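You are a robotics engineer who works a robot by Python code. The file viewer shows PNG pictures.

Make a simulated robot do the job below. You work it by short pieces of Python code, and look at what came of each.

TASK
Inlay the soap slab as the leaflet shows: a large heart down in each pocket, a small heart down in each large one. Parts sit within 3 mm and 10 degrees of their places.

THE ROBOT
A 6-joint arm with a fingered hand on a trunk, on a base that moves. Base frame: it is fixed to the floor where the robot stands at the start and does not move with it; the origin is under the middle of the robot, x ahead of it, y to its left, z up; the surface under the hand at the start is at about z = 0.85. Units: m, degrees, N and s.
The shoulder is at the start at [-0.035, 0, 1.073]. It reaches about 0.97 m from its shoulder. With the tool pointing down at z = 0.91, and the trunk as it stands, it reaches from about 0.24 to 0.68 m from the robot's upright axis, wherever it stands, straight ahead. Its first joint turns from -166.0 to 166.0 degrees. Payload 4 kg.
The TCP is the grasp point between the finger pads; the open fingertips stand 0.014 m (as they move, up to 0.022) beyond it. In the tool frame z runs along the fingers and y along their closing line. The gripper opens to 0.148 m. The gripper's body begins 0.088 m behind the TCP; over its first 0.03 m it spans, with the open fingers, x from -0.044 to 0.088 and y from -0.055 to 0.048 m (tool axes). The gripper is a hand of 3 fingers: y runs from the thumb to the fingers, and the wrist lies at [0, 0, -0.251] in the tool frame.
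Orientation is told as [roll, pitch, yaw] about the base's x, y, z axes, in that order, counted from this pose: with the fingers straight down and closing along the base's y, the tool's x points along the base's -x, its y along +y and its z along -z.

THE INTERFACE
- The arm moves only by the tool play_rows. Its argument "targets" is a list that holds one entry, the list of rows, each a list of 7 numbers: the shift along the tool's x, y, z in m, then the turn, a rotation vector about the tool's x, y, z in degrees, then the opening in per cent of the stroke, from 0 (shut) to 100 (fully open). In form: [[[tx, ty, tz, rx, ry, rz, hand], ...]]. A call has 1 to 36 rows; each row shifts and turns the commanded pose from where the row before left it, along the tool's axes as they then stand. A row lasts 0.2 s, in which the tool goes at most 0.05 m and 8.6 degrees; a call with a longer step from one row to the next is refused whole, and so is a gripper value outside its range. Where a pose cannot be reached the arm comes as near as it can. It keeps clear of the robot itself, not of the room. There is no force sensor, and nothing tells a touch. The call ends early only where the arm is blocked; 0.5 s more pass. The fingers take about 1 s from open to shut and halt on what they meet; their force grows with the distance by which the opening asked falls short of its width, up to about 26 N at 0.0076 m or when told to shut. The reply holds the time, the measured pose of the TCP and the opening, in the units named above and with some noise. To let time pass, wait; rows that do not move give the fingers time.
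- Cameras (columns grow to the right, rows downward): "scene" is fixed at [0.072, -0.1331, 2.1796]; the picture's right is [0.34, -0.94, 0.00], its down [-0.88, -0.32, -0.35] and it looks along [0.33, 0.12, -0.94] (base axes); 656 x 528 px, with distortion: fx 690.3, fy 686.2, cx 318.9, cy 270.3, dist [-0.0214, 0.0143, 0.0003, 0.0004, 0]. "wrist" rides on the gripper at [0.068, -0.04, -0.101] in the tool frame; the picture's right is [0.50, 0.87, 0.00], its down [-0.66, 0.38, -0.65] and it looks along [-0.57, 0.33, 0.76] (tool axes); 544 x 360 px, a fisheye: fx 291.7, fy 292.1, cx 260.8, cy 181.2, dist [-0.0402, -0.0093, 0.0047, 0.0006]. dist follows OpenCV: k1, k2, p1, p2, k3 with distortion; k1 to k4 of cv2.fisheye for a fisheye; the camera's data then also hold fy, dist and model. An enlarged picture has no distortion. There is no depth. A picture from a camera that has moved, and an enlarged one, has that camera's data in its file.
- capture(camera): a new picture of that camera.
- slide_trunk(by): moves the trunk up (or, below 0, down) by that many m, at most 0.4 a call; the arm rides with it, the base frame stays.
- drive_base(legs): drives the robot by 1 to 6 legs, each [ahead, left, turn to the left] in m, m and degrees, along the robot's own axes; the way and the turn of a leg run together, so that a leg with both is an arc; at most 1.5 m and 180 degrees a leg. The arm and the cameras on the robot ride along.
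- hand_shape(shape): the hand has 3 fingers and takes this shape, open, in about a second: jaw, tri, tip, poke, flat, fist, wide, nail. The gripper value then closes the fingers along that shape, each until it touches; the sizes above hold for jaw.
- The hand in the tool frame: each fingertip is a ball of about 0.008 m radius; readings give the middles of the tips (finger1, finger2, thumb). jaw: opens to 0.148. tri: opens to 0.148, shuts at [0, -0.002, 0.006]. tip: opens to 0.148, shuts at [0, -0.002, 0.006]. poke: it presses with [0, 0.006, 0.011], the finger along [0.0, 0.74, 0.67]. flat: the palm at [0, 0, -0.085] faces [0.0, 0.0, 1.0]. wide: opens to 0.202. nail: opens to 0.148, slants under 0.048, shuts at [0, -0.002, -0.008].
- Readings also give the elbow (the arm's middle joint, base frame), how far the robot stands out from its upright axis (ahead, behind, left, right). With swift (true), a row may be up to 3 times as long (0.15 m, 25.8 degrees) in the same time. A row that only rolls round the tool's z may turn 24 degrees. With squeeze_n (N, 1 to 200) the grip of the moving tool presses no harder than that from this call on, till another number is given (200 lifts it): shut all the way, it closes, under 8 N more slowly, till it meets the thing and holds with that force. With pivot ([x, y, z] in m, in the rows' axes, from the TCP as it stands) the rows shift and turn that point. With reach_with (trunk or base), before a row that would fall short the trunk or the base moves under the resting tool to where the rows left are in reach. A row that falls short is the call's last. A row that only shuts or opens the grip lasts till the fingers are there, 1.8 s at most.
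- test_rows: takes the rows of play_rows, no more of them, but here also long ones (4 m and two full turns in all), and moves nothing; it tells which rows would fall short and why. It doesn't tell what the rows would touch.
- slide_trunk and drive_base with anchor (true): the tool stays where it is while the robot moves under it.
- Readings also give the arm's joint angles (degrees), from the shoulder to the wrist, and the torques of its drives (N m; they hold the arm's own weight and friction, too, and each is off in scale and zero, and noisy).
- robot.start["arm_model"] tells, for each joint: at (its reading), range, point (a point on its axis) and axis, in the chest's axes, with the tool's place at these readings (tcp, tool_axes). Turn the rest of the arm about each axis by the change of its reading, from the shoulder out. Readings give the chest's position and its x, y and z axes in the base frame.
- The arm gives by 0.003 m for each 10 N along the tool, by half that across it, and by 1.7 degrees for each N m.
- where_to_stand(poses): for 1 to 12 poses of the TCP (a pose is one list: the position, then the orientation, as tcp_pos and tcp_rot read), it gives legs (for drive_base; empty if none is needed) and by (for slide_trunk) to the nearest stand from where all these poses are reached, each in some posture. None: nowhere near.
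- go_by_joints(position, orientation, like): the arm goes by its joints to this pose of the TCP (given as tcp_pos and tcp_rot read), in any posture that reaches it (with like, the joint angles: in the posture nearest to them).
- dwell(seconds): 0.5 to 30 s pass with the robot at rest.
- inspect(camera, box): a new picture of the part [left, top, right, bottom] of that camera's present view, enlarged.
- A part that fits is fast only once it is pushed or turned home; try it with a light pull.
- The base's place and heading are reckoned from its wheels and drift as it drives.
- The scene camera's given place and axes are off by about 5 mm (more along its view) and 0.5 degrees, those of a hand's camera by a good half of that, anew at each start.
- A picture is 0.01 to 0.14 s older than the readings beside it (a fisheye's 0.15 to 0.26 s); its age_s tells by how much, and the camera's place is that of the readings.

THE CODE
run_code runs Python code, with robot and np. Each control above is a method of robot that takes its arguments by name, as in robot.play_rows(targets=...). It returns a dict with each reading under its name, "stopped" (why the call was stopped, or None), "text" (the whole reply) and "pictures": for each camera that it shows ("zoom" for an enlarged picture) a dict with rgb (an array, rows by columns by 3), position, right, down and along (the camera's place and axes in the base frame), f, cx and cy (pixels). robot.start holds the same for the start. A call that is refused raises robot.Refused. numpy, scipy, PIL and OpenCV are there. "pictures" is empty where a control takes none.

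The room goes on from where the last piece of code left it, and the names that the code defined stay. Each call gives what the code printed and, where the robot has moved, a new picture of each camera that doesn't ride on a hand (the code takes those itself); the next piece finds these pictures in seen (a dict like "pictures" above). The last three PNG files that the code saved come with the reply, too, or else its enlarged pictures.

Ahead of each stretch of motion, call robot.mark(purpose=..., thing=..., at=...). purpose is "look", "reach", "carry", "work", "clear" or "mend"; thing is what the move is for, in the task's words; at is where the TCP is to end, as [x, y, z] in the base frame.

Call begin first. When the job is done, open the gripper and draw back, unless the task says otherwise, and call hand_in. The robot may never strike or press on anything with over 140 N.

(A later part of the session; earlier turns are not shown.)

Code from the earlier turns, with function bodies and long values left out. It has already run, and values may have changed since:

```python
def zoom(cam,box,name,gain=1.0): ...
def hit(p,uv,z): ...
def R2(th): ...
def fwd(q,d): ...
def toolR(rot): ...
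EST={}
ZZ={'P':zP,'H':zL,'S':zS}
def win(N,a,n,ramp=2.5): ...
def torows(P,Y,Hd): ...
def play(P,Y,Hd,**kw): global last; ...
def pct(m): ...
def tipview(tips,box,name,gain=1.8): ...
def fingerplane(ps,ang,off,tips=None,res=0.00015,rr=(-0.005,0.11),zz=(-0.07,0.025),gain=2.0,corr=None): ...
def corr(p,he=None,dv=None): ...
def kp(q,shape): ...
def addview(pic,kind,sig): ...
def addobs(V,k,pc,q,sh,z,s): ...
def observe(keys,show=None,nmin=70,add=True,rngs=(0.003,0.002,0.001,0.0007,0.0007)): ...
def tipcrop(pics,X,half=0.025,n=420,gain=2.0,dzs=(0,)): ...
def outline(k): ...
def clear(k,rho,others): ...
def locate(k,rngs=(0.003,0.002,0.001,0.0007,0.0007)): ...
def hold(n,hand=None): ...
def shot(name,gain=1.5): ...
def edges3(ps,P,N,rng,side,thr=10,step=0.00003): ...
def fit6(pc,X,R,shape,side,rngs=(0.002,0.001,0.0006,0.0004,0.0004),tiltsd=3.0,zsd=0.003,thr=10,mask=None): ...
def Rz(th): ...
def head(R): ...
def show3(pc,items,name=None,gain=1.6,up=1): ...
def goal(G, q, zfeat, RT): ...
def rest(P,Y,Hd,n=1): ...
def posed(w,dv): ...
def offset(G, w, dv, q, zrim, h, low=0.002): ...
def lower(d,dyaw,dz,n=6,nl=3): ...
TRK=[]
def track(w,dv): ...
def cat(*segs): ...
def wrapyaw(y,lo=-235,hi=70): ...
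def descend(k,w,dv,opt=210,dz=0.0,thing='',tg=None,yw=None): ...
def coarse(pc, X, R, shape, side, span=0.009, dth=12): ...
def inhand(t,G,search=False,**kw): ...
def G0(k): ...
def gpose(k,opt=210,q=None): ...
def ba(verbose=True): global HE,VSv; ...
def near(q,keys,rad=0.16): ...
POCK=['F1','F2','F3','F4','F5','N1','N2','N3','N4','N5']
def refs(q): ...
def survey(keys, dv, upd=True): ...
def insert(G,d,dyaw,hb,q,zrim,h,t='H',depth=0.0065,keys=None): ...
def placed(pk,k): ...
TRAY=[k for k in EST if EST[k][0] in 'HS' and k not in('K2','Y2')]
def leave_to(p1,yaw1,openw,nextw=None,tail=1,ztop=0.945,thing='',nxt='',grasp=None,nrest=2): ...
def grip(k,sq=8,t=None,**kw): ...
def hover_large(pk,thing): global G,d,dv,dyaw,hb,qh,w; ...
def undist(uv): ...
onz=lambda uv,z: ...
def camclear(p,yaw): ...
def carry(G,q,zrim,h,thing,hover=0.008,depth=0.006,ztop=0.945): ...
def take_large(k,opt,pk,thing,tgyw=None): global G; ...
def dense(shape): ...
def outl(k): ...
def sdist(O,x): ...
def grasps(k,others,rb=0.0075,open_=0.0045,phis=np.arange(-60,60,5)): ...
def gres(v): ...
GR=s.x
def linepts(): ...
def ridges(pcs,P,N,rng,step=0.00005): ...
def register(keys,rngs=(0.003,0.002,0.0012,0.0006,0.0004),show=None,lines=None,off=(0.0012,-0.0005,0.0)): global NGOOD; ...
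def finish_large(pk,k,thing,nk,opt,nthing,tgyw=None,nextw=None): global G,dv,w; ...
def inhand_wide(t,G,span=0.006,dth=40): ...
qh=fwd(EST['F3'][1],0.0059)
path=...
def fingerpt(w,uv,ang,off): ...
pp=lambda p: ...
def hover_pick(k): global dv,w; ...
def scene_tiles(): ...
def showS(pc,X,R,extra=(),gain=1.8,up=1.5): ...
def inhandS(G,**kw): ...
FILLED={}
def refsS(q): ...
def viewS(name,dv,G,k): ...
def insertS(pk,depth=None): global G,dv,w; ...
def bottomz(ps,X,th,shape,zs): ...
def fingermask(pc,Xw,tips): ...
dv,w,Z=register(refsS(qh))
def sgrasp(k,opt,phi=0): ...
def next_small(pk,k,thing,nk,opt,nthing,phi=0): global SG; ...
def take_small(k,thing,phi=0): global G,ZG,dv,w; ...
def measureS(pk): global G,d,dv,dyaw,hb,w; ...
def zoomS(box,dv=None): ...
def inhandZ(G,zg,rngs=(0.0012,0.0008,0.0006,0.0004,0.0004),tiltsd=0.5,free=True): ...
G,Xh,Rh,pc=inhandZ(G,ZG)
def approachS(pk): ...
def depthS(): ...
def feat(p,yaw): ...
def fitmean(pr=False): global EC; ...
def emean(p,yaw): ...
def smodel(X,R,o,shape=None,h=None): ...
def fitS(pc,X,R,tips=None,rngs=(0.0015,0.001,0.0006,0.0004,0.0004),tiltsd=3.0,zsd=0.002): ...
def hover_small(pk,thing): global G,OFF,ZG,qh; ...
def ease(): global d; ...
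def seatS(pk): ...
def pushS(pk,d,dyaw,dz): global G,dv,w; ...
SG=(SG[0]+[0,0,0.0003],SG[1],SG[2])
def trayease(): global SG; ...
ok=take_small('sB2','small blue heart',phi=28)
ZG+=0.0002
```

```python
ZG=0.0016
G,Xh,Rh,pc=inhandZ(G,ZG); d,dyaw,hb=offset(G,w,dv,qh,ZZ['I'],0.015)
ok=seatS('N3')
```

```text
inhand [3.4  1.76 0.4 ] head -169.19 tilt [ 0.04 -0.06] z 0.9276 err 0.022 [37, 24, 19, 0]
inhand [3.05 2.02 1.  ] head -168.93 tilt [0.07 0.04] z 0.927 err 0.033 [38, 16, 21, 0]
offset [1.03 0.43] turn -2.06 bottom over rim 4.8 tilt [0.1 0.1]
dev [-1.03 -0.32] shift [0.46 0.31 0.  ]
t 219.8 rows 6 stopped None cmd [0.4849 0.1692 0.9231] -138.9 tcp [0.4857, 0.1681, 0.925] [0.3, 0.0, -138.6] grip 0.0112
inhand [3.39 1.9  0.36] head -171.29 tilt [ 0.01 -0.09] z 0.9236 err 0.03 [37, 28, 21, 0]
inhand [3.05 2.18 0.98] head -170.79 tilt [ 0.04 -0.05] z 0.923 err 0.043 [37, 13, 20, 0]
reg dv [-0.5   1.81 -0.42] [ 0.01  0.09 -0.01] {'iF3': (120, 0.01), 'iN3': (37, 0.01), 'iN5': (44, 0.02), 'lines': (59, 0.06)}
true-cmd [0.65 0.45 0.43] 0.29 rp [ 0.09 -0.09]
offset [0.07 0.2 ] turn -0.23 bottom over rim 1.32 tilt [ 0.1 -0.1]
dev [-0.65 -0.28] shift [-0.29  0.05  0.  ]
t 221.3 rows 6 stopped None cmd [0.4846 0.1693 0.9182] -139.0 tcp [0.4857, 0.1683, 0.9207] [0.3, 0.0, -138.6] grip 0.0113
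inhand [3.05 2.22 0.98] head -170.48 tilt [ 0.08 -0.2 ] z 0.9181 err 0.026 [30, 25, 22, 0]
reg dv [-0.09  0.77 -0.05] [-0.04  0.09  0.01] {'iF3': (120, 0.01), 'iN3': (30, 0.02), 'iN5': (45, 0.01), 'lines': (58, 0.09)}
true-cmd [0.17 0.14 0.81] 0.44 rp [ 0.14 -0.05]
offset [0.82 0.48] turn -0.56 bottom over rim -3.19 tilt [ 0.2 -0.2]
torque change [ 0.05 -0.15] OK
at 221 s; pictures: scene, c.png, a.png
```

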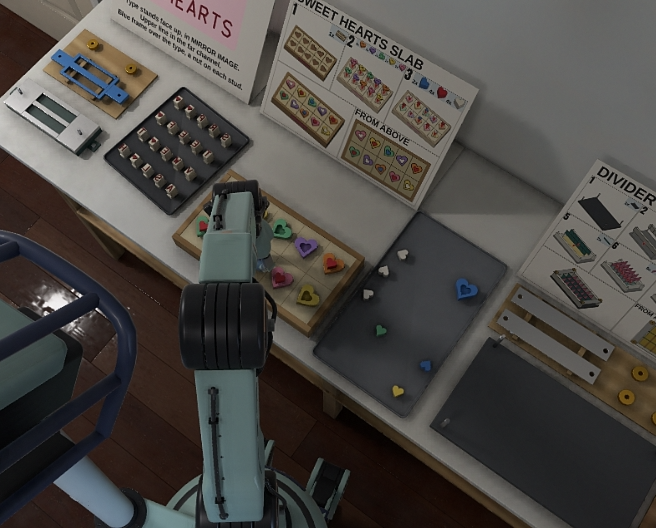

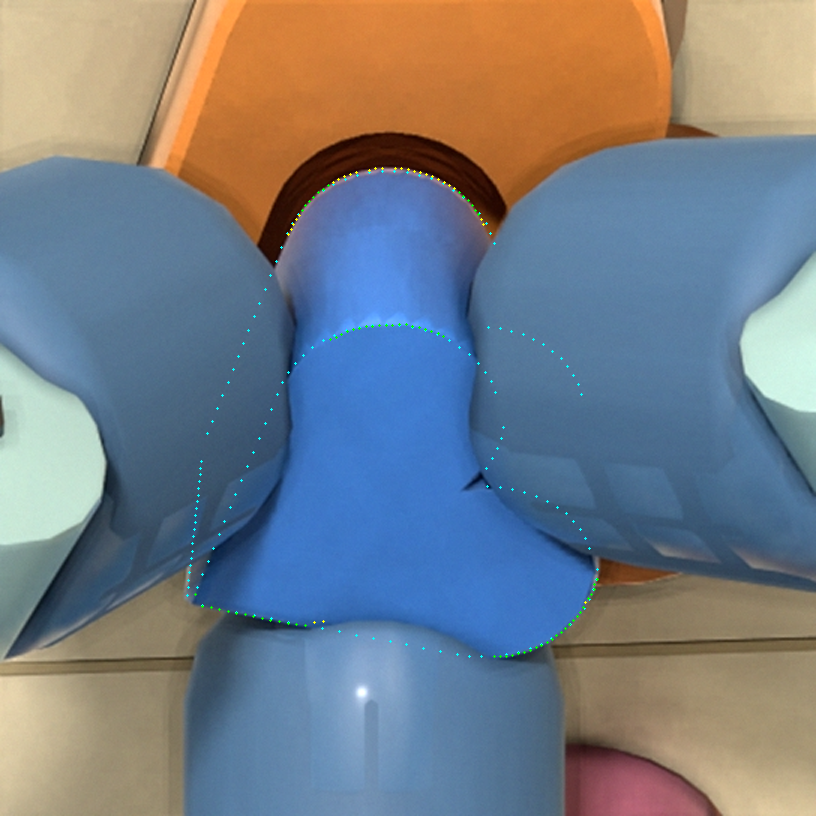

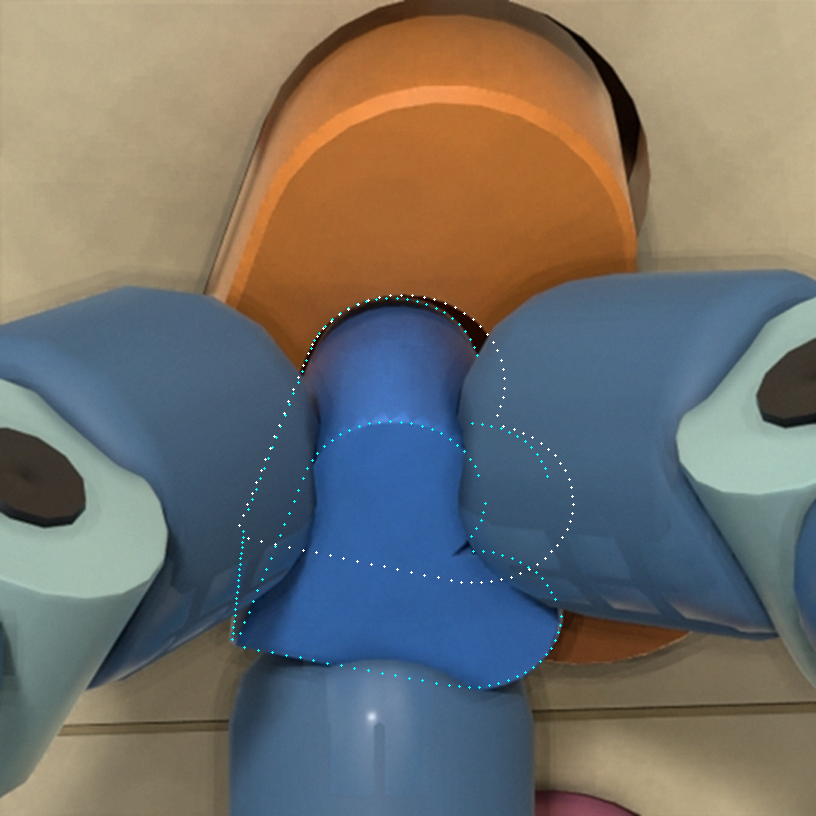

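```python
OFF=np.array([0.002,-0.0005,0.0])
next_small('N3','sB2','small blue heart','sB1',210,'small blue heart',phi=28)
zoom('scene',[220,220,340,320],'a.png',1.7)
```

```text
sB1 28 c [2.1 1. ] rho 17.2 ang [-20. -17. -10.] clear [(48.6, 'sy'), (84.7, 'sy'), (68.2, 'sy')] res 0.0
(array([ 0.41104513, -0.21252656,  0.87213943]), np.float64(-203.5873838759512), np.float64(18.18053737736282))
t 222.4 rows 1 stopped None cmd [0.4846 0.1693 0.9182] -139.0 tcp [0.4858, 0.1683, 0.9207] [0.3, 0.0, -138.6] grip 0.0237
[[0.0167, 0.0096, 0.0061], [-0.0173, 0.0094, 0.0061], [-0.0007, -0.0197, 0.0059]]
t 225.9 rows 17 stopped None cmd [ 0.409  -0.212   0.9041] -203.6 tcp [0.4101, -0.2145, 0.9024] [0.1, 0.2, 156.9] grip 0.0272
[[0.0187, 0.0108, 0.006], [-0.0177, 0.0094, 0.0063], [-0.0001, -0.0209, 0.0061]]
reg dv [ 1.64  1.47 -0.98] [ 0.25  0.1  -0.07] {'sB1': (86, 0.07), 'sy': (92, 0.07)}
true-cmd [ 3.29 -2.53 -0.69] 0.32 rp [-0.12 -0.01]
at 226 s; pictures: scene, b.png, a.png
```

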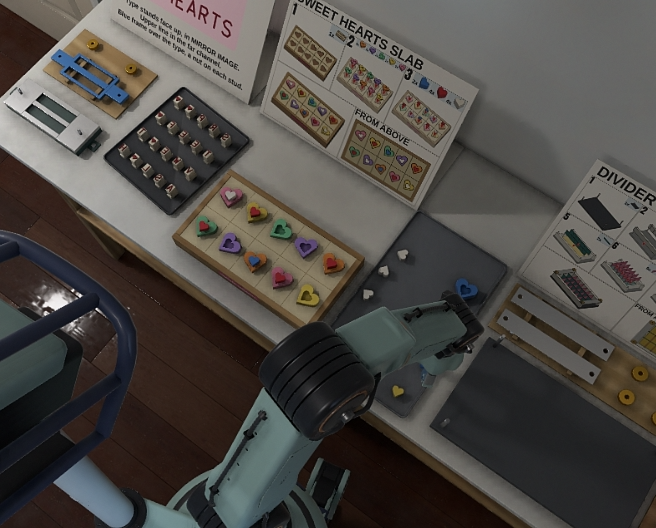

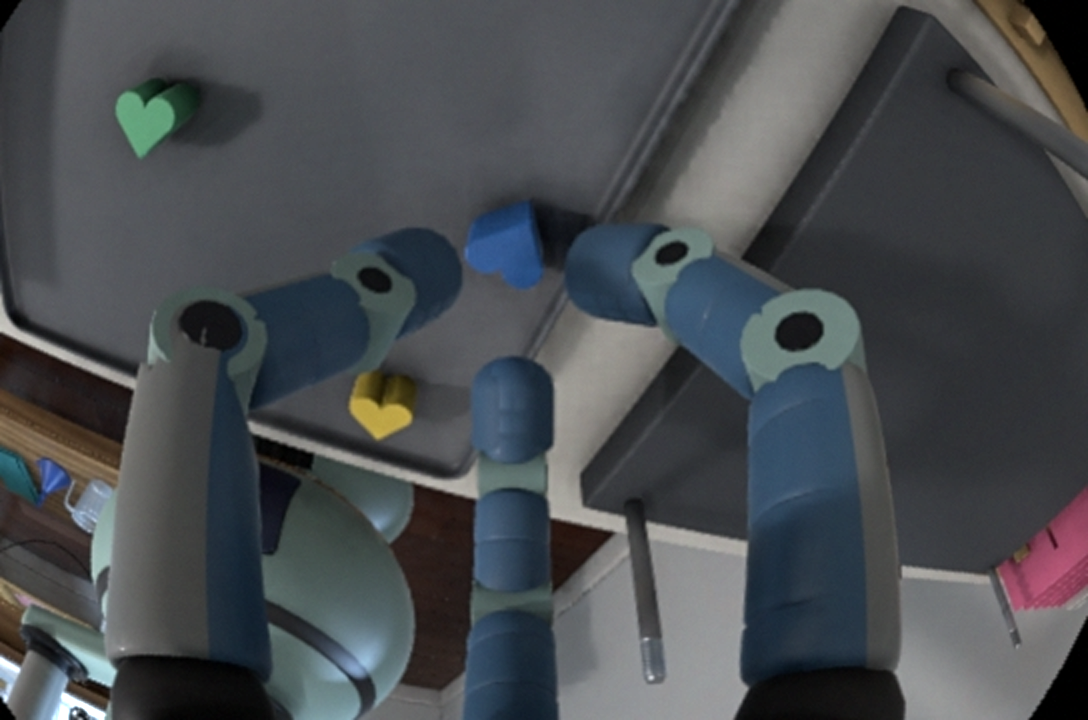

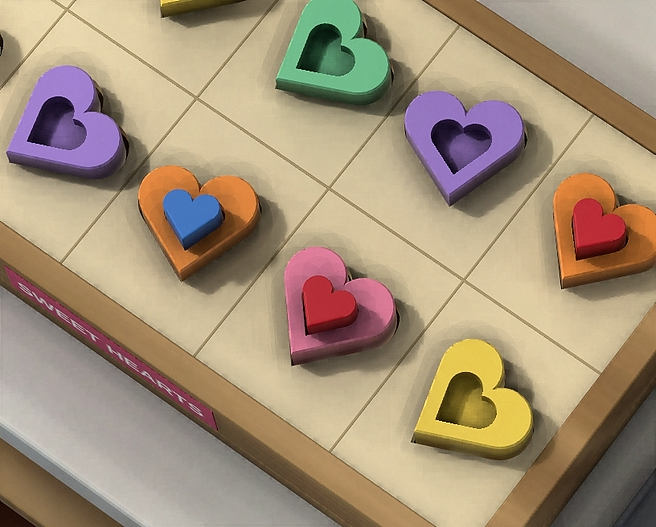

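```python
TRK.pop(); dv,w,Z=register(['sB1','sy','sg'],lines=False,rngs=(0.003,0.002,0.002,0.0012,0.0008,0.0006),off=(0.003,-0.002,0)); track(w,dv)
wc=corr(w,dv=dv); A,B=hit(wc,np.array([[735/2,0],[540/2,338/2]]),ZZ['S']-0.009)[:,:2]; e=(B-A)/np.linalg.norm(B-A); n=np.array([-e[1],e[0]])
th=np.radians(SG[1]+210)
print('rim distance of ball centres',[round(abs((SG[0][:2]+0.0212*np.array([np.cos(th+a),np.sin(th+a)])-A)@n)*1e3,1) for a in np.radians([60,180,-60])])
e_=TRK[-1][2][:2]-np.array([0.0024,-0.0012]); SG=(SG[0]+np.r_[0.4*e_,0]+[0,0.0005,0],SG[1],SG[2])
ok=take_small('sB1','small blue heart',phi=28); print(ok)
```

```text
reg dv [ 1.82  1.32 -0.54] [ 0.39 -0.1  -0.08] {'sB1': (83, 0.09), 'sy': (88, 0.07), 'sg': (115, 0.03)}
true-cmd [ 3.47 -2.68 -0.25] 0.31 rp [-0.33  0.12]
rim distance of ball centres [np.float64(44.0), np.float64(14.7), np.float64(10.2)]
descend [ -1.    2.1 -31.7] -0.31
t 227.1 rows 5 stopped None cmd [ 0.408  -0.2099  0.8724] -203.9 tcp [0.4095, -0.2113, 0.8724] [-0.1, 0.2, 156.4] grip 0.0272
t 228.2 rows 1 stopped None cmd [ 0.408  -0.2099  0.8724] -203.9 tcp [0.4095, -0.2113, 0.8729] [-0.1, 0.2, 156.4] grip 0.0106
t 229.0 rows 3 stopped None cmd [ 0.408  -0.2099  0.8724] -203.9 tcp [0.4095, -0.2113, 0.8728] [-0.1, 0.2, 156.4] grip 0.0122
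rho [14.4 12.6 13.8] z [0.0062 0.0064 0.0063]
reg dv [ 0.41  1.16 -0.98] [ 0.43  0.11 -0.2 ] {'sg': (115, 0.02), 'sy': (95, 0.04)}
true-cmd [ 3.36 -1.2  -0.11] 0.14 rp [-0.35  0.02]
zg 1.04
inhand [-2.16  2.57  0.75] head 2.24 tilt [-0.11 -0.33] z 0.8725 err 0.03 [41, 27, 16, 0]
inhand [-2.25  2.65  0.9 ] head 2.4 tilt [-0.18 -0.36] z 0.8723 err 0.03 [42, 27, 17, 0]
True
at 229 s; pictures: scene, b.png
```

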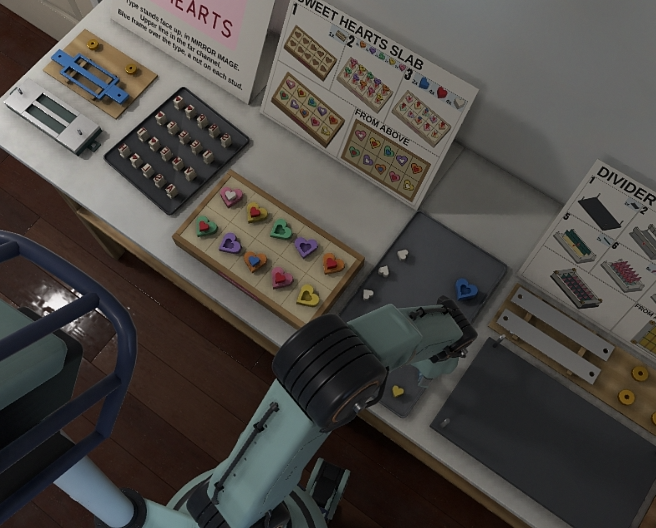

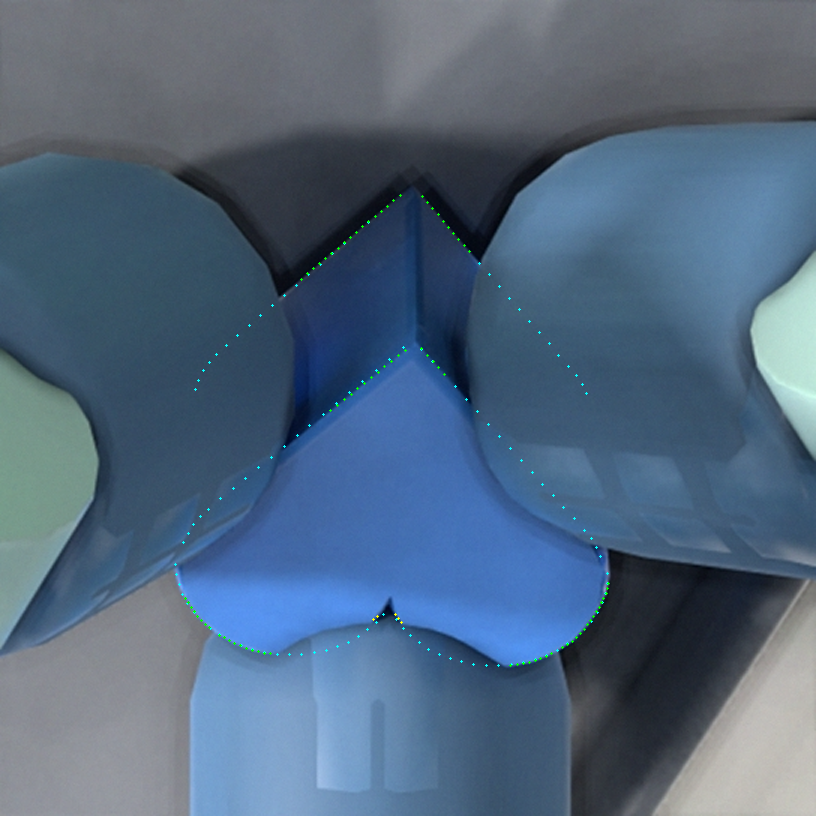

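```python
ZG+=0.0003
hover_small('F3','small blue heart')
```

```text
t 234.3 rows 26 stopped None cmd [0.5652 0.1466 0.9268] -66.2 tcp [0.5646, 0.1459, 0.927] [-0.1, -0.1, -66.2] grip 0.0126
inhand [-2.09  2.71  0.32] head 139.27 tilt [-0.11 -0.05] z 0.9285 err 0.016 [31, 26, 12, 0]
inhand [-2.25  2.85  0.63] head 139.43 tilt [-0.01 -0.08] z 0.9282 err 0.033 [32, 26, 11, 0]
reg dv [-0.39  0.29 -1.49] [ 0.05 -0.04  0.06] {'iF3': (26, 0.03), 'iF4': (3, 0.22), 'lines': (86, 0.01)}
true-cmd [-0.44  0.8   0.51] 0.1 rp [-0.09 -0.07]
offset [ 1.29 -0.73] turn 0.22 bottom over rim 5.48 tilt [-0.1 -0.1]
at 234 s; pictures: scene, c.png, a.png
```

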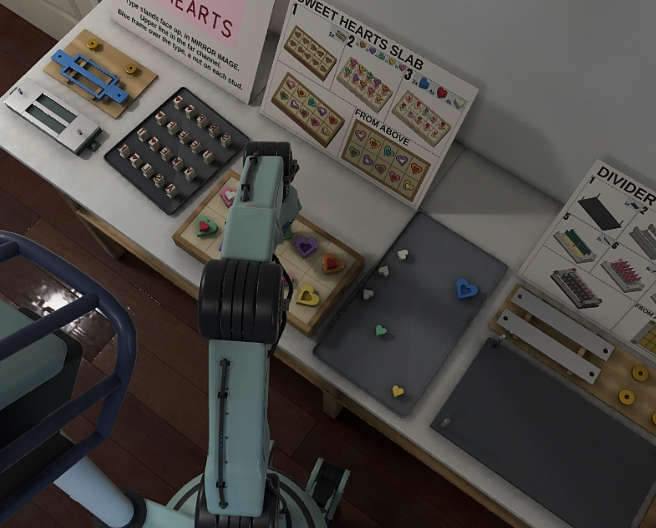

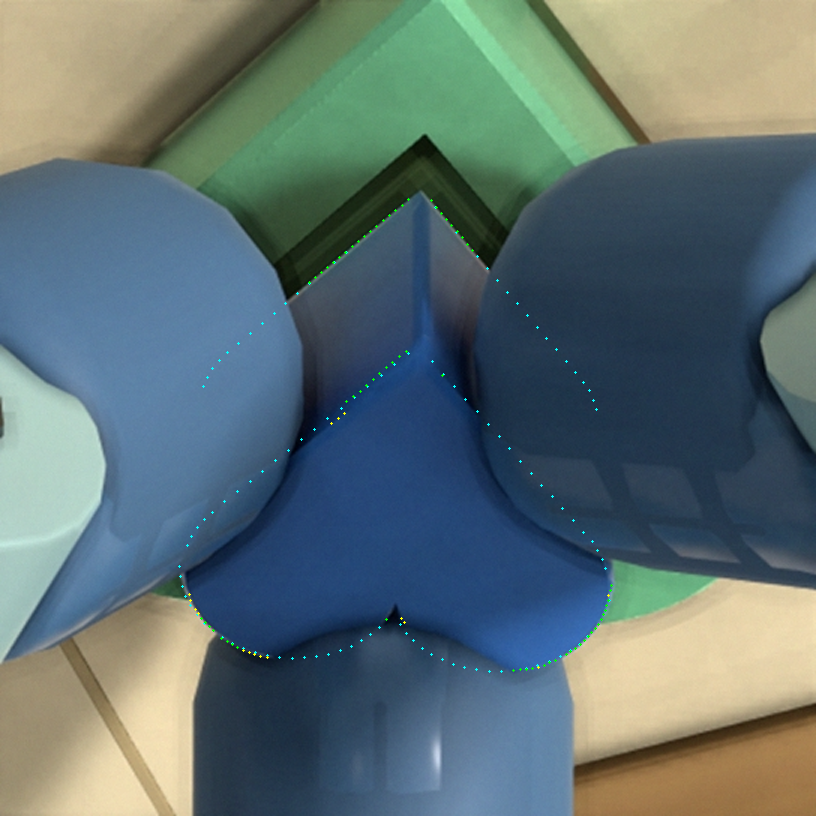

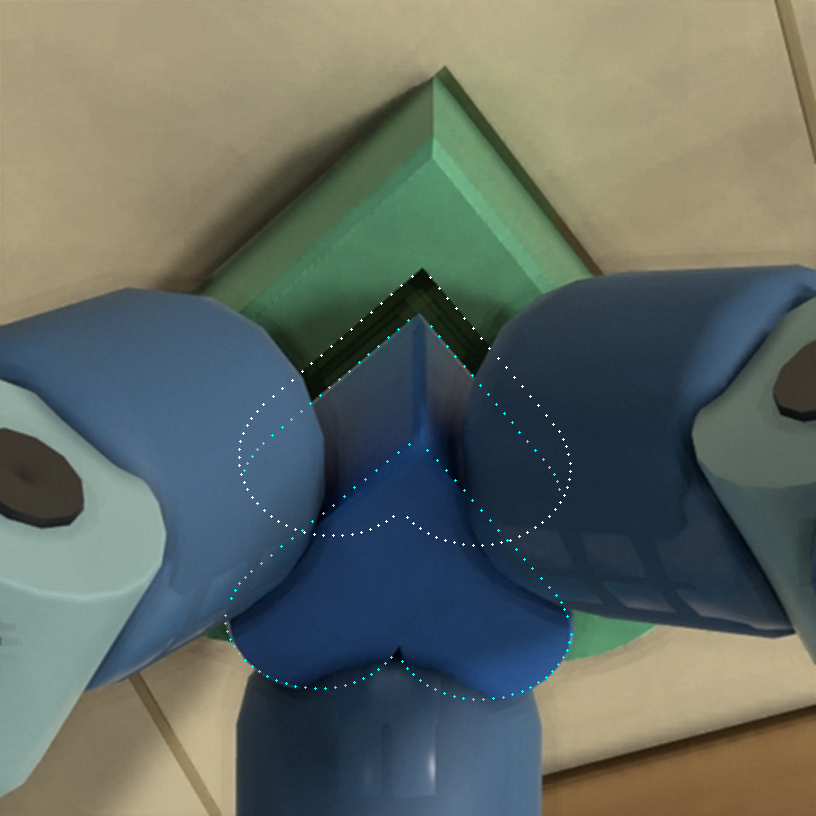

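```python
ok=seatS('F3')
```

```text
dev [-1.5   0.61] shift [ 0.47 -0.4   0.  ]
t 235.6 rows 6 stopped None cmd [0.5657 0.1462 0.9224] -66.1 tcp [0.5666, 0.1457, 0.9218] [-0.1, -0.1, -66.2] grip 0.0126
inhand [-2.13  2.68  0.37] head 139.46 tilt [-0.08 -0.08] z 0.9231 err 0.024 [30, 26, 13, 0]
inhand [-2.27  2.82  0.66] head 139.72 tilt [ 0.03 -0.11] z 0.9228 err 0.024 [29, 26, 15, 0]
reg dv [ 0.5   0.66 -0.98] [ 0.09 -0.07  0.06] {'iF3': (23, 0.03), 'iF4': (1, 0.28), 'lines': (85, 0.01)}
true-cmd [1.22 0.32 0.15] -0.1 rp [-0.01 -0.07]
offset [-0.82  0.17] turn -0.06 bottom over rim 0.62 tilt [-0.  -0.2]
dev [0.17 0.13] shift [-0.72  0.24  0.  ]
t 236.9 rows 6 stopped None cmd [0.565  0.1465 0.9185] -66.1 tcp [0.5659, 0.1459, 0.9195] [-0.1, -0.1, -66.2] grip 0.0124
inhand [-2.34  2.83  0.66] head 139.93 tilt [-0.33  0.03] z 0.919 err 0.037 [36, 12, 15, 0]
reg dv [ 0.12 -0.66 -1.25] [ 0.06 -0.04  0.04] {'iF3': (14, 0.07), 'iF4': (2, 0.17), 'lines': (85, 0.01)}
true-cmd [ 0.89  0.   -0.05] -0.07 rp [-0.04 -0.08]
offset [0.14 0.35] turn -0.26 bottom over rim -3.46 tilt [-0.4 -0. ]
torque change [ 0.12 -0.07] OK
at 237 s; pictures: scene, c.png, a.png
```

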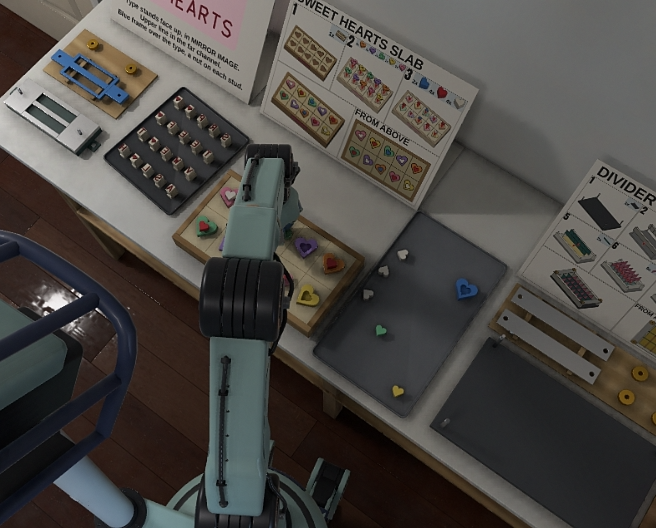

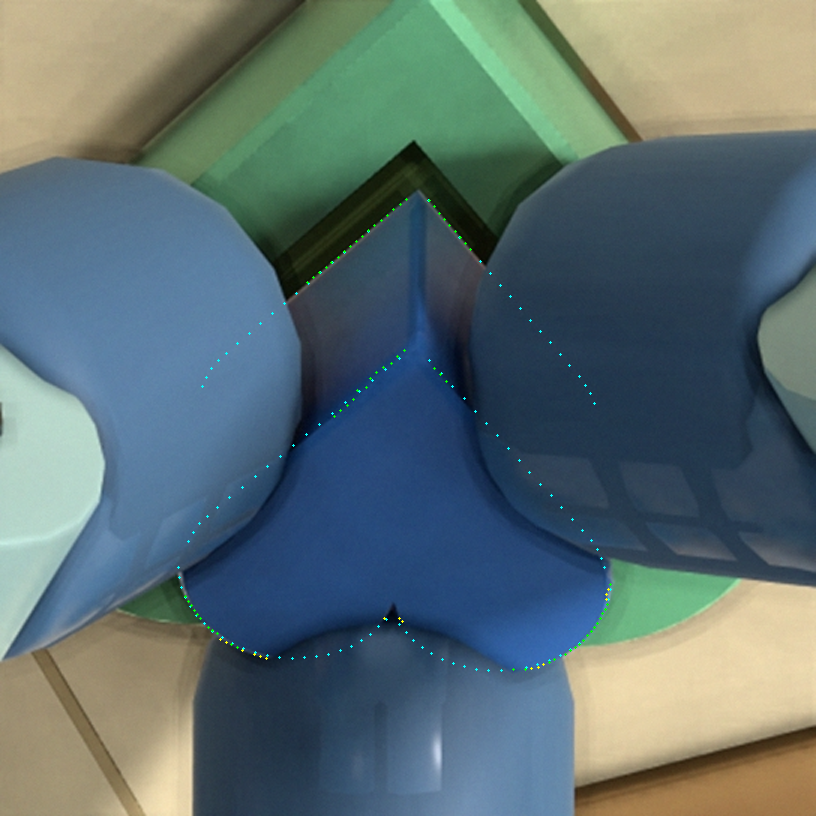

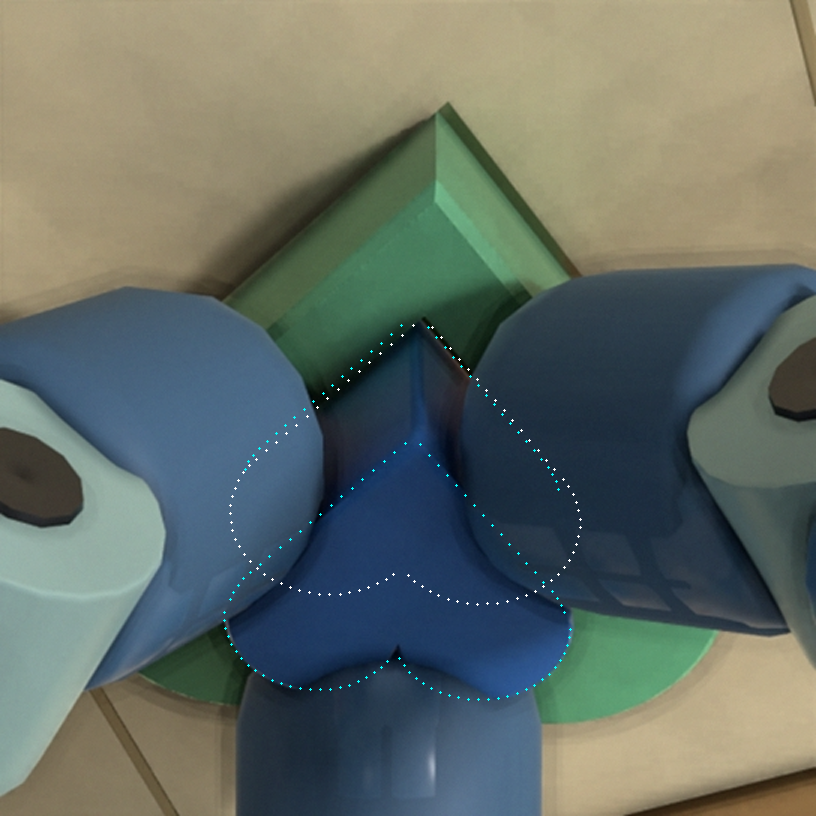

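```python
def fingerpts(p,yaw,rho):
    R=toolR([0,0,yaw]); out=[]
    for a in np.radians([30,150,270]):
        e=np.array([np.cos(a),np.sin(a),0])
        for r,z,rad in((rho+0.002,0.003,0.0095),(rho+0.009,-0.006,0.010),(rho+0.017,-0.015,0.010),(rho+0.024,-0.03,0.010),(rho+0.031,-0.046,0.0105)):
            out.append(np.r_[p+R@(r*e+[0,0,z]),rad])
    return np.array(out)
def slabgap(p,yaw,rho):
    F=fingerpts(p,yaw,rho); L=(F[:,:2]-GR[:2])@R2(GR[2])
    g=np.linalg.norm(np.maximum(np.c_[np.abs(L)-[0.0945,0.1705],F[:,2]-0.8975],0),axis=1)-F[:,3]; best=g.min()
    for k in POCK:
        c=fwd(EST[k][1],0.008)[:2]; r=np.linalg.norm(F[:,:2]-c,axis=1)
        for rad,top in((0.025,0.9065),(0.012,0.9155)): best=min(best,(np.hypot(np.maximum(r-rad,0),np.maximum(F[:,2]-top,0))-F[:,3]).min())
    return best
def pathgap(P,Y,rho,skip=3): return np.round([slabgap(P[i],Y[i],rho)*1e3 for i in range(skip,len(P))]).tolist()
for k,opt,phi in(('sW1',210,0),('sW3',210,0),('sW3',210,10),('sW2',330,-27),('sW2',210,-27)):
    g=sgrasp(k,opt,phi); rho=g[2]*0.148/200+0.008; print(k,phi,round(g[1]),'gap at grasp',round(slabgap(g[0],g[1],rho)*1e3,1))
g=sgrasp('sW1',210); P,Y,Hd=path(g[0]+[0,0,0.032],g[1],ztop=0.95,lead=2,tail=1,vz=0.028); gp=pathgap(P,Y,0.02); print(gp)
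if min(gp)>6:
    OFF=np.array([0.002,-0.0003,0.0]); next_small('F3','sB1','small blue heart','sW1',210,'small white heart')
```

```text
sW1 0 c [ 3.2 -0. ] rho 15.3 ang [-24.  12. -12.] clear [(52.7, 'sW2'), (55.0, 'sW2'), (22.5, 'sW2')] res 0.0
sW1 0 -127 gap at grasp 34.0
sW3 0 c [ 3.2 -0. ] rho 15.3 ang [-24.  12. -12.] clear [(51.5, 'sg'), (33.4, 'sW2'), (66.1, 'sW2')] res 0.0
sW3 0 -151 gap at grasp 5.0
sW3 10 c [2.8 0.7] rho 15.8 ang [-24.   1. -19.] clear [(52.4, 'sg'), (35.0, 'sW2'), (69.2, 'sW2')] res 0.0
sW3 10 -141 gap at grasp 10.5
sW2 -27 c [ 2.1 -1. ] rho 17.1 ang [20. 10. 16.] clear [(32.8, 'sW3'), (39.8, 'sW1'), (34.4, 'sW1')] res 0.0
sW2 -27 -8 gap at grasp 18.3
sW2 -27 c [ 2.1 -1. ] rho 17.1 ang [20. 10. 16.] clear [(32.8, 'sW3'), (39.8, 'sW1'), (34.4, 'sW1')] res 0.0
sW2 -27 112 gap at grasp 18.3
sW1 0 c [ 3.2 -0. ] rho 15.3 ang [-24.  12. -12.] clear [(52.7, 'sW2'), (55.0, 'sW2'), (22.5, 'sW2')] res 0.0
[20.0, 22.0, 22.0, 28.0, 30.0, 39.0, 42.0, 51.0, 54.0, 46.0, 44.0]
sW1 0 c [ 3.2 -0. ] rho 15.3 ang [-24.  12. -12.] clear [(52.7, 'sW2'), (55.0, 'sW2'), (22.5, 'sW2')] res 0.0
(array([ 0.61679471, -0.10048787,  0.87213943]), np.float64(-126.77937024990037), np.float64(15.646281222020555))
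t 237.9 rows 1 stopped None cmd [0.565  0.1465 0.9185] -66.1 tcp [0.5659, 0.146, 0.9195] [-0.1, -0.2, -66.2] grip 0.0227
[[0.017, 0.0086, 0.0058], [-0.0153, 0.0088, 0.0065], [0.0, -0.0187, 0.0049]]
t 241.0 rows 15 stopped None cmd [ 0.6148 -0.1002  0.9041] -126.8 tcp [0.614, -0.1011, 0.9049] [0.2, 0.0, -126.6] grip 0.0237
[[0.0175, 0.0102, 0.0059], [-0.0173, 0.0099, 0.0054], [0.0, -0.0202, 0.0049]]
reg dv [-0.85  0.56 -1.83] [ 0.11  0.13 -0.22] {'sW1': (88, 0.07), 'sW2': (76, 0.07)}
true-cmd [ 0.86  0.06 -0.04] 0.02 rp [-0.07  0.13]
at 241 s; pictures: scene, b.png
```

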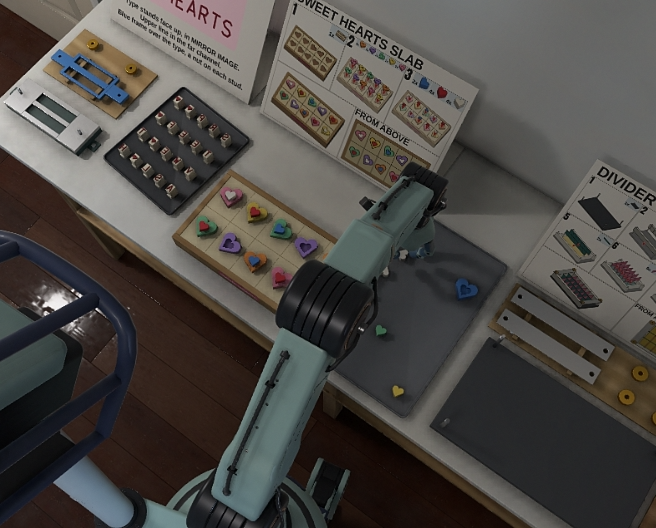

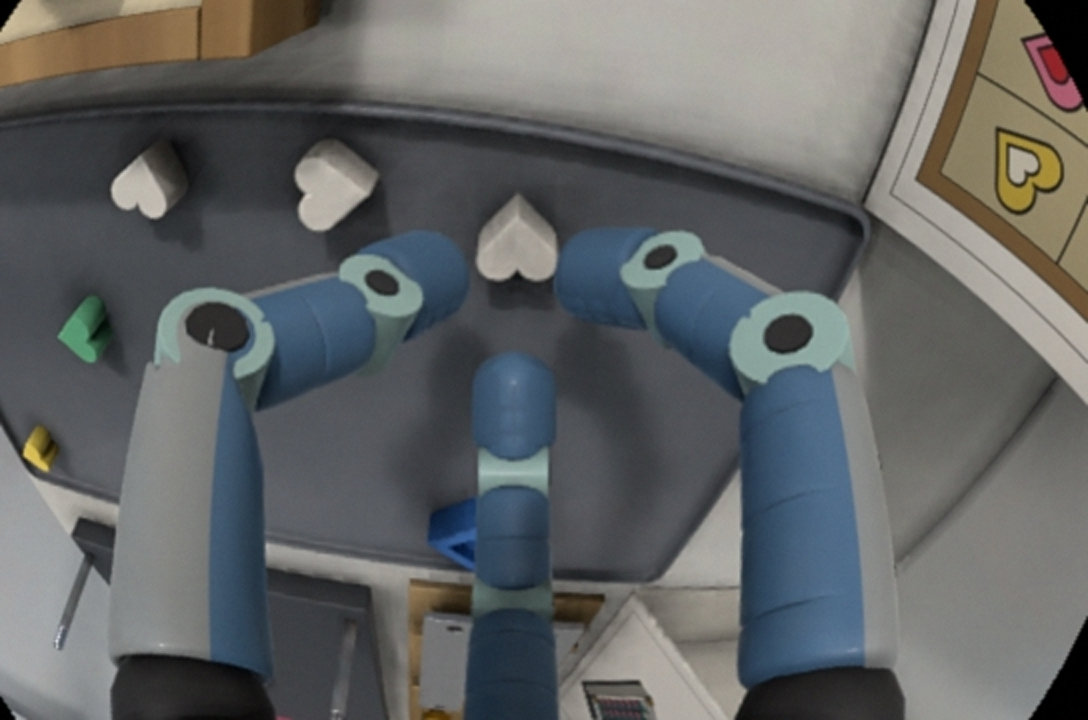

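```python
import inspect
print(TRAY, FILLED)
trayease()
if take_small('sW1','small white heart'): hover_small('N2','small white heart')
```

```text
['B', 'sW1', 'sW2', 'sW3', 'sg', 'sy'] {'F2': 'sR2', 'N1': 'sR3', 'N4': 'sR4', 'F5': 'sR1', 'F1': 'sW4', 'N3': 'sB2', 'F3': 'sB1'}
descend [  0.5   0.1 -32. ] -0.02
t 242.3 rows 5 stopped None cmd [ 0.6153 -0.1001  0.8722] -126.8 tcp [0.6178, -0.0995, 0.8742] [0.2, 0.0, -126.5] grip 0.0237
t 243.7 rows 1 stopped None cmd [ 0.6153 -0.1001  0.8722] -126.8 tcp [0.6178, -0.0996, 0.8741] [0.2, 0.0, -126.5] grip 0.0147
rho [12.1 13.7 13.8] z [0.0054 0.0053 0.0044]
reg dv [-0.55  0.58 -1.47] [ 0.02  0.14 -0.3 ] {'sW2': (73, 0.11), 'sW3': (89, 0.07)}
true-cmd [1.36 0.38 0.18] 0.03 rp [ 0.02 -0.01]
zg 1.12
inhand [-3.24  1.51  1.01] head 83.78 tilt [-0.24 -0.06] z 0.8728 err 0.025 [37, 26, 11, 0]
inhand [-3.26  1.53  1.06] head 83.74 tilt [-0.19 -0.06] z 0.8728 err 0.025 [39, 26, 11, 0]
t 247.4 rows 18 stopped None cmd [0.5034 0.2338 0.927 ] -71.5 tcp [0.5046, 0.2324, 0.9275] [-0.1, 0.1, -71.5] grip 0.014
inhand [-3.26  1.63  1.07] head 138.0 tilt [-0.01 -0.07] z 0.9265 err 0.021 [30, 27, 3, 0]
inhand [-3.16  1.56  0.89] head 137.87 tilt [-0.03 -0.02] z 0.9267 err 0.025 [30, 27, 5, 0]
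reg dv [-1.83 -0.25 -0.09] [-0.05 -0.04  0.01] {'iN2': (27, 0.01), 'lines': (49, 0.02)}
true-cmd [0.86 0.16 0.49] 0.06 rp [-0.    0.11]
offset [-0.28 -0.21] turn 0.81 bottom over rim 5.36 tilt [-0.1  0. ]
at 247 s; pictures: scene, b.png, c.png, a.png
```

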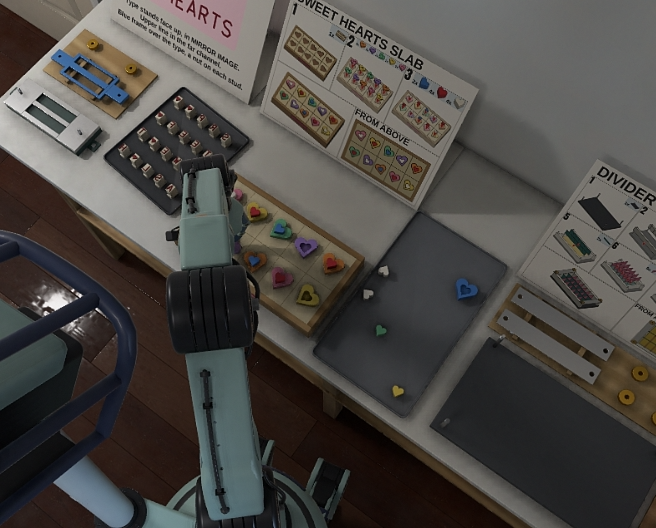

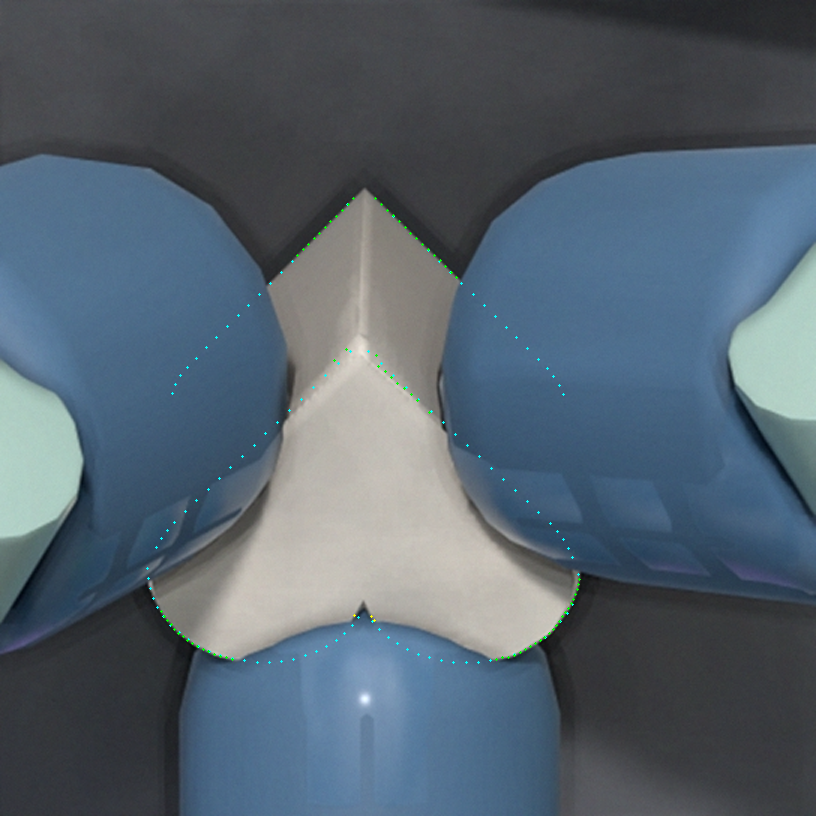

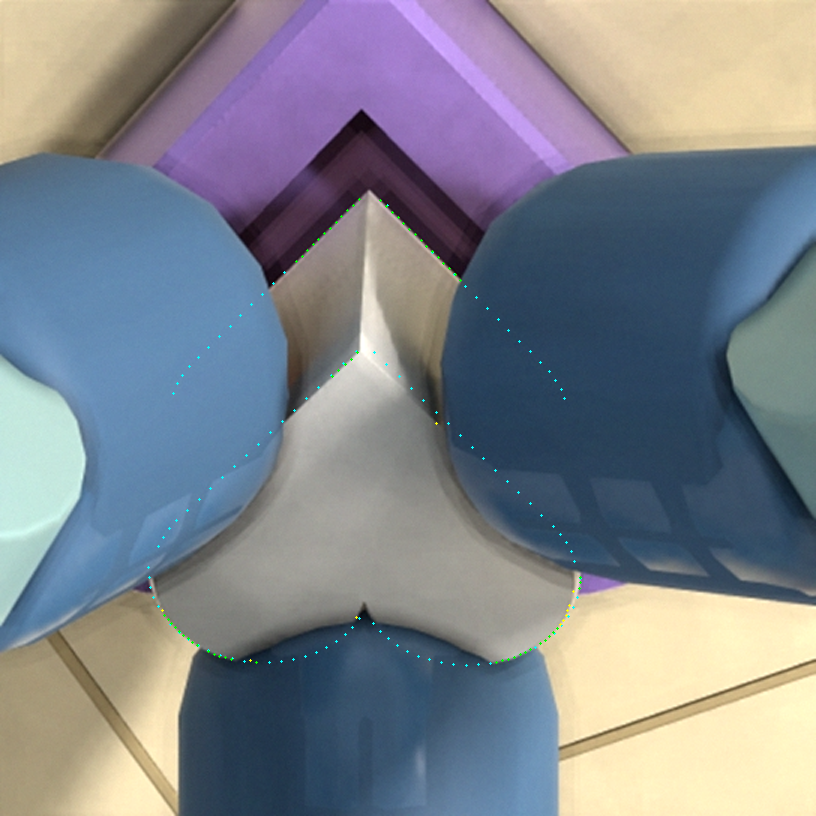

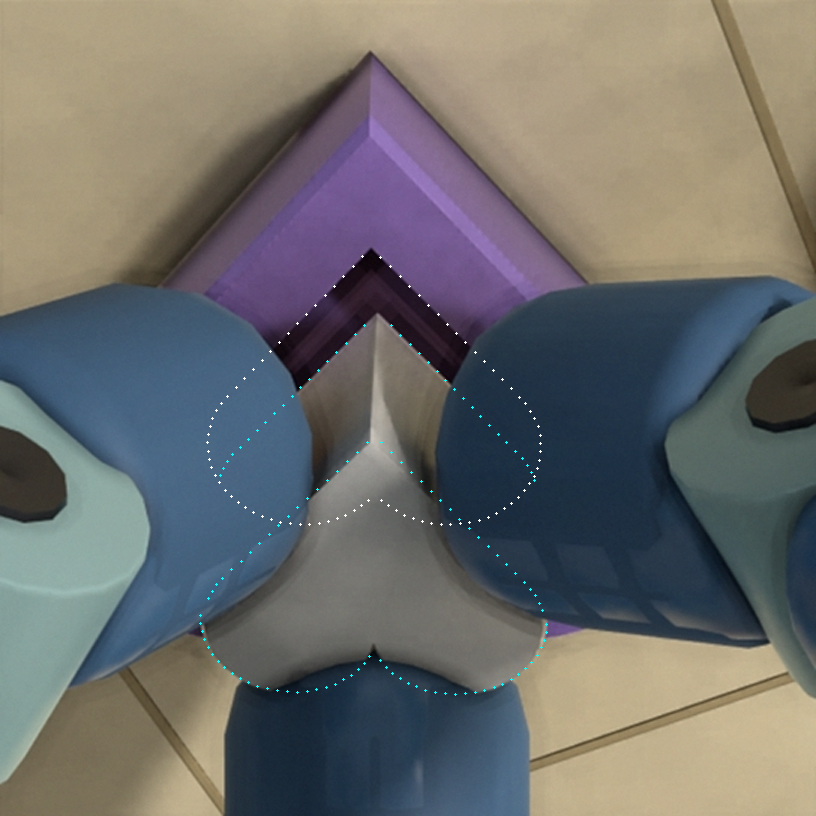

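```python
ok=seatS('N2'); print(ok)
```

```text
dev [0.24 0.09] shift [-0.16 -0.18  0.  ]
t 248.7 rows 6 stopped None cmd [0.5032 0.2336 0.9226] -70.9 tcp [0.5026, 0.2331, 0.9226] [-0.1, 0.0, -71.0] grip 0.0146
inhand [-3.34  1.64  1.12] head 138.29 tilt [-0.01 -0.1 ] z 0.923 err 0.028 [38, 26, 6, 0]
inhand [-3.2   1.56  0.92] head 138.18 tilt [-0.09  0.01] z 0.9232 err 0.033 [39, 26, 4, 0]
reg dv [-1.01  0.14 -1.84] [-0.05  0.01  0.01] {'iN2': (24, 0.01), 'lines': (51, 0.02)}
true-cmd [ 0.21  0.02 -0.36] -0.09 rp [-0.04  0.11]
offset [0.51 0.13] turn 0.5 bottom over rim 0.12 tilt [-0.1  0.1]
dev [-0.4  -0.05] shift [0.27 0.1  0.  ]
t 250.0 rows 6 stopped None cmd [0.5035 0.2337 0.919 ] -70.6 tcp [0.5034, 0.2329, 0.9204] [-0.1, 0.2, -70.5] grip 0.0147
inhand [-3.21  1.84  0.92] head 140.13 tilt [-0.04  0.01] z 0.9178 err 0.048 [40, 4, 2, 0]
reg dv [1.41 0.55 0.68] [ 0.01 -0.14  0.12] {'iN2': (15, 0.06), 'lines': (53, 0.02)}
true-cmd [-0.06 -0.    0.45] 0.11 rp [-0.03  0.14]
offset [ 0.24 -0.  ] turn -1.56 bottom over rim -2.7 tilt [-0.2 -0. ]
torque change [ 0.16 -0.13] OK
True
at 250 s; pictures: scene, c.png, a.png
```

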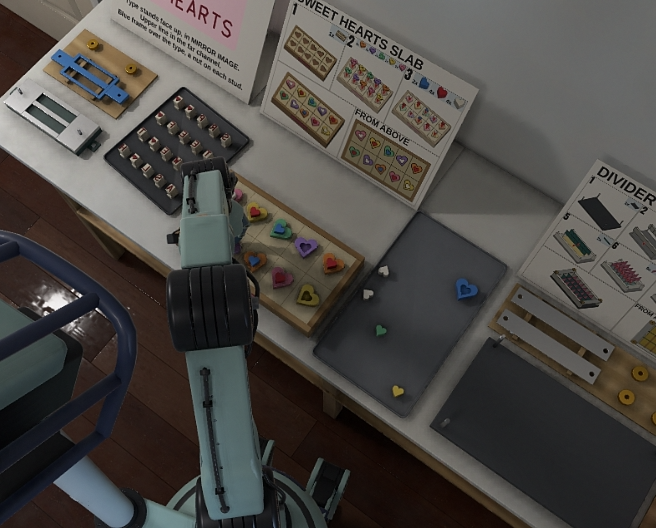

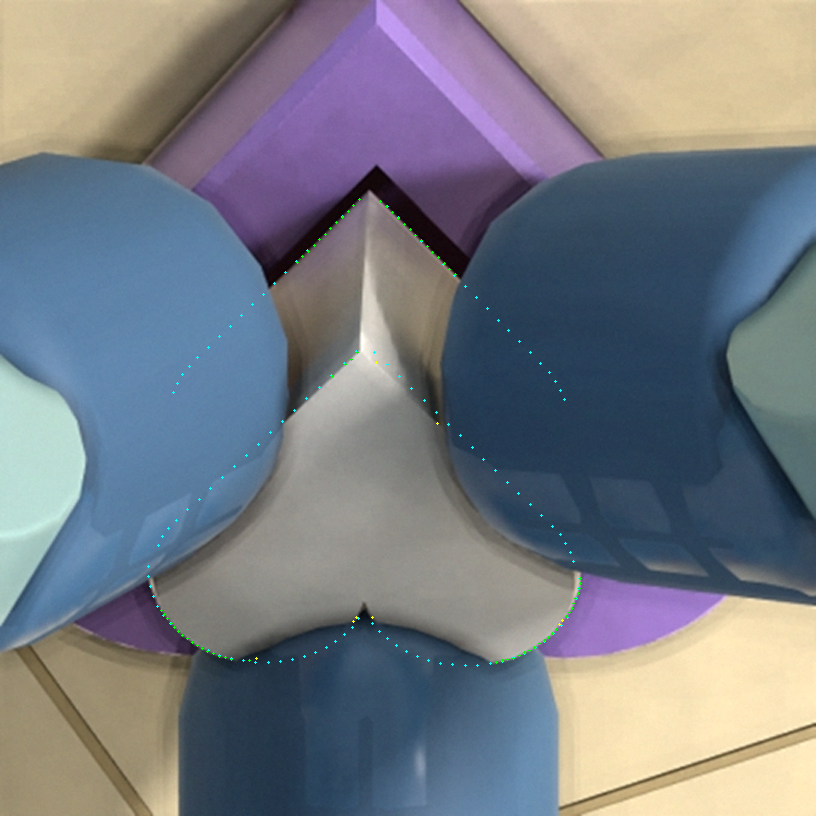

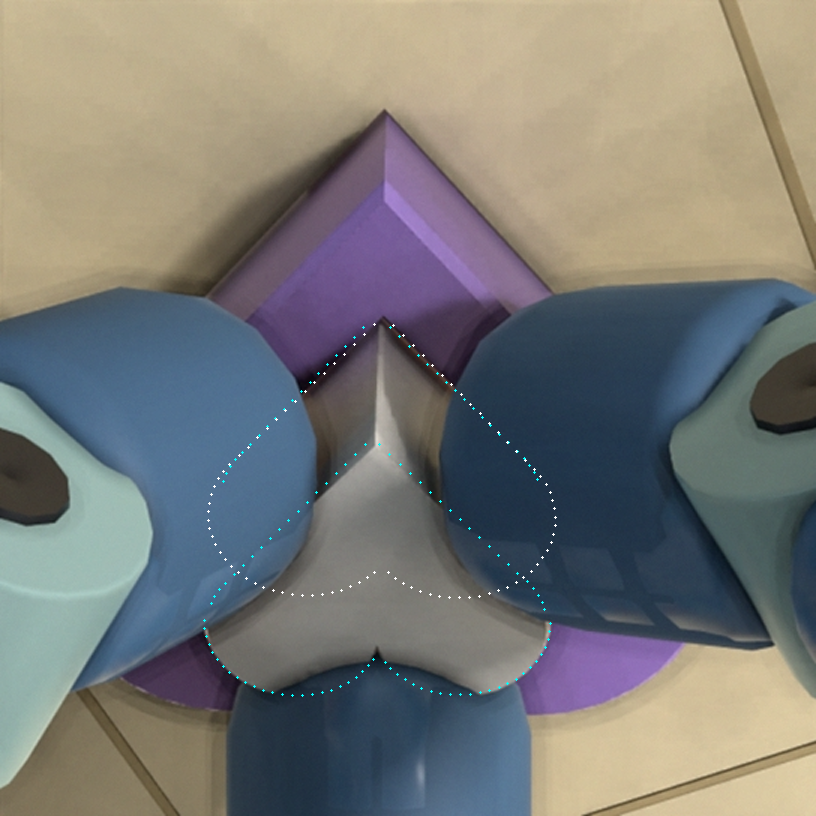

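```python
g=sgrasp('sW3',210,10); print(g)
P,Y,Hd=path(g[0]+[0,0,0.032],g[1],ztop=0.95,lead=2,tail=1,vz=0.028); print(np.round(P,3),np.round(Y)); print(pathgap(P,Y,0.02))
print(EST['sW3'],EST['sW2'],EST['iN5'],EST['iF4'])
```

```text
sW3 10 c [2.8 0.7] rho 15.8 ang [-24.   1. -19.] clear [(52.4, 'sg'), (35.0, 'sW2'), (69.2, 'sW2')] res 0.0
(array([ 0.51042314, -0.06025139,  0.87213943]), np.float64(-140.65480557223108), np.float64(16.341664057840603))
[[ 0.504  0.234  0.919]
 [ 0.504  0.234  0.922]
 [ 0.504  0.234  0.935]
 [ 0.504  0.229  0.947]
 [ 0.504  0.206  0.95 ]
 [ 0.505  0.172  0.95 ]
 [ 0.506  0.138  0.95 ]
 [ 0.507  0.103  0.95 ]
 [ 0.507  0.069  0.95 ]
 [ 0.508  0.034  0.95 ]
 [ 0.509 -0.001  0.95 ]
 [ 0.51  -0.035  0.946]
 [ 0.51  -0.056  0.926]
 [ 0.51  -0.06   0.908]
 [ 0.51  -0.06   0.904]] [ -71.  -71.  -71.  -72.  -77.  -85.  -93. -102. -110. -118. -126. -135.
 -140. -141. -141.]
[20.0, 22.0, 22.0, 28.0, 22.0, 25.0, 24.0, 22.0, 36.0, 30.0, 23.0, 21.0]
('S', array([ 0.50960801, -0.06302999,  1.03576904])) ('S', array([ 0.56718621, -0.07578392, -0.19953423])) ('I', array([0.45500968, 0.0456765 , 2.4227995 ])) ('I', array([ 0.55232234,  0.08620677, -2.97813889]))
at 250 s; pictures: none, as the robot has not moved
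```

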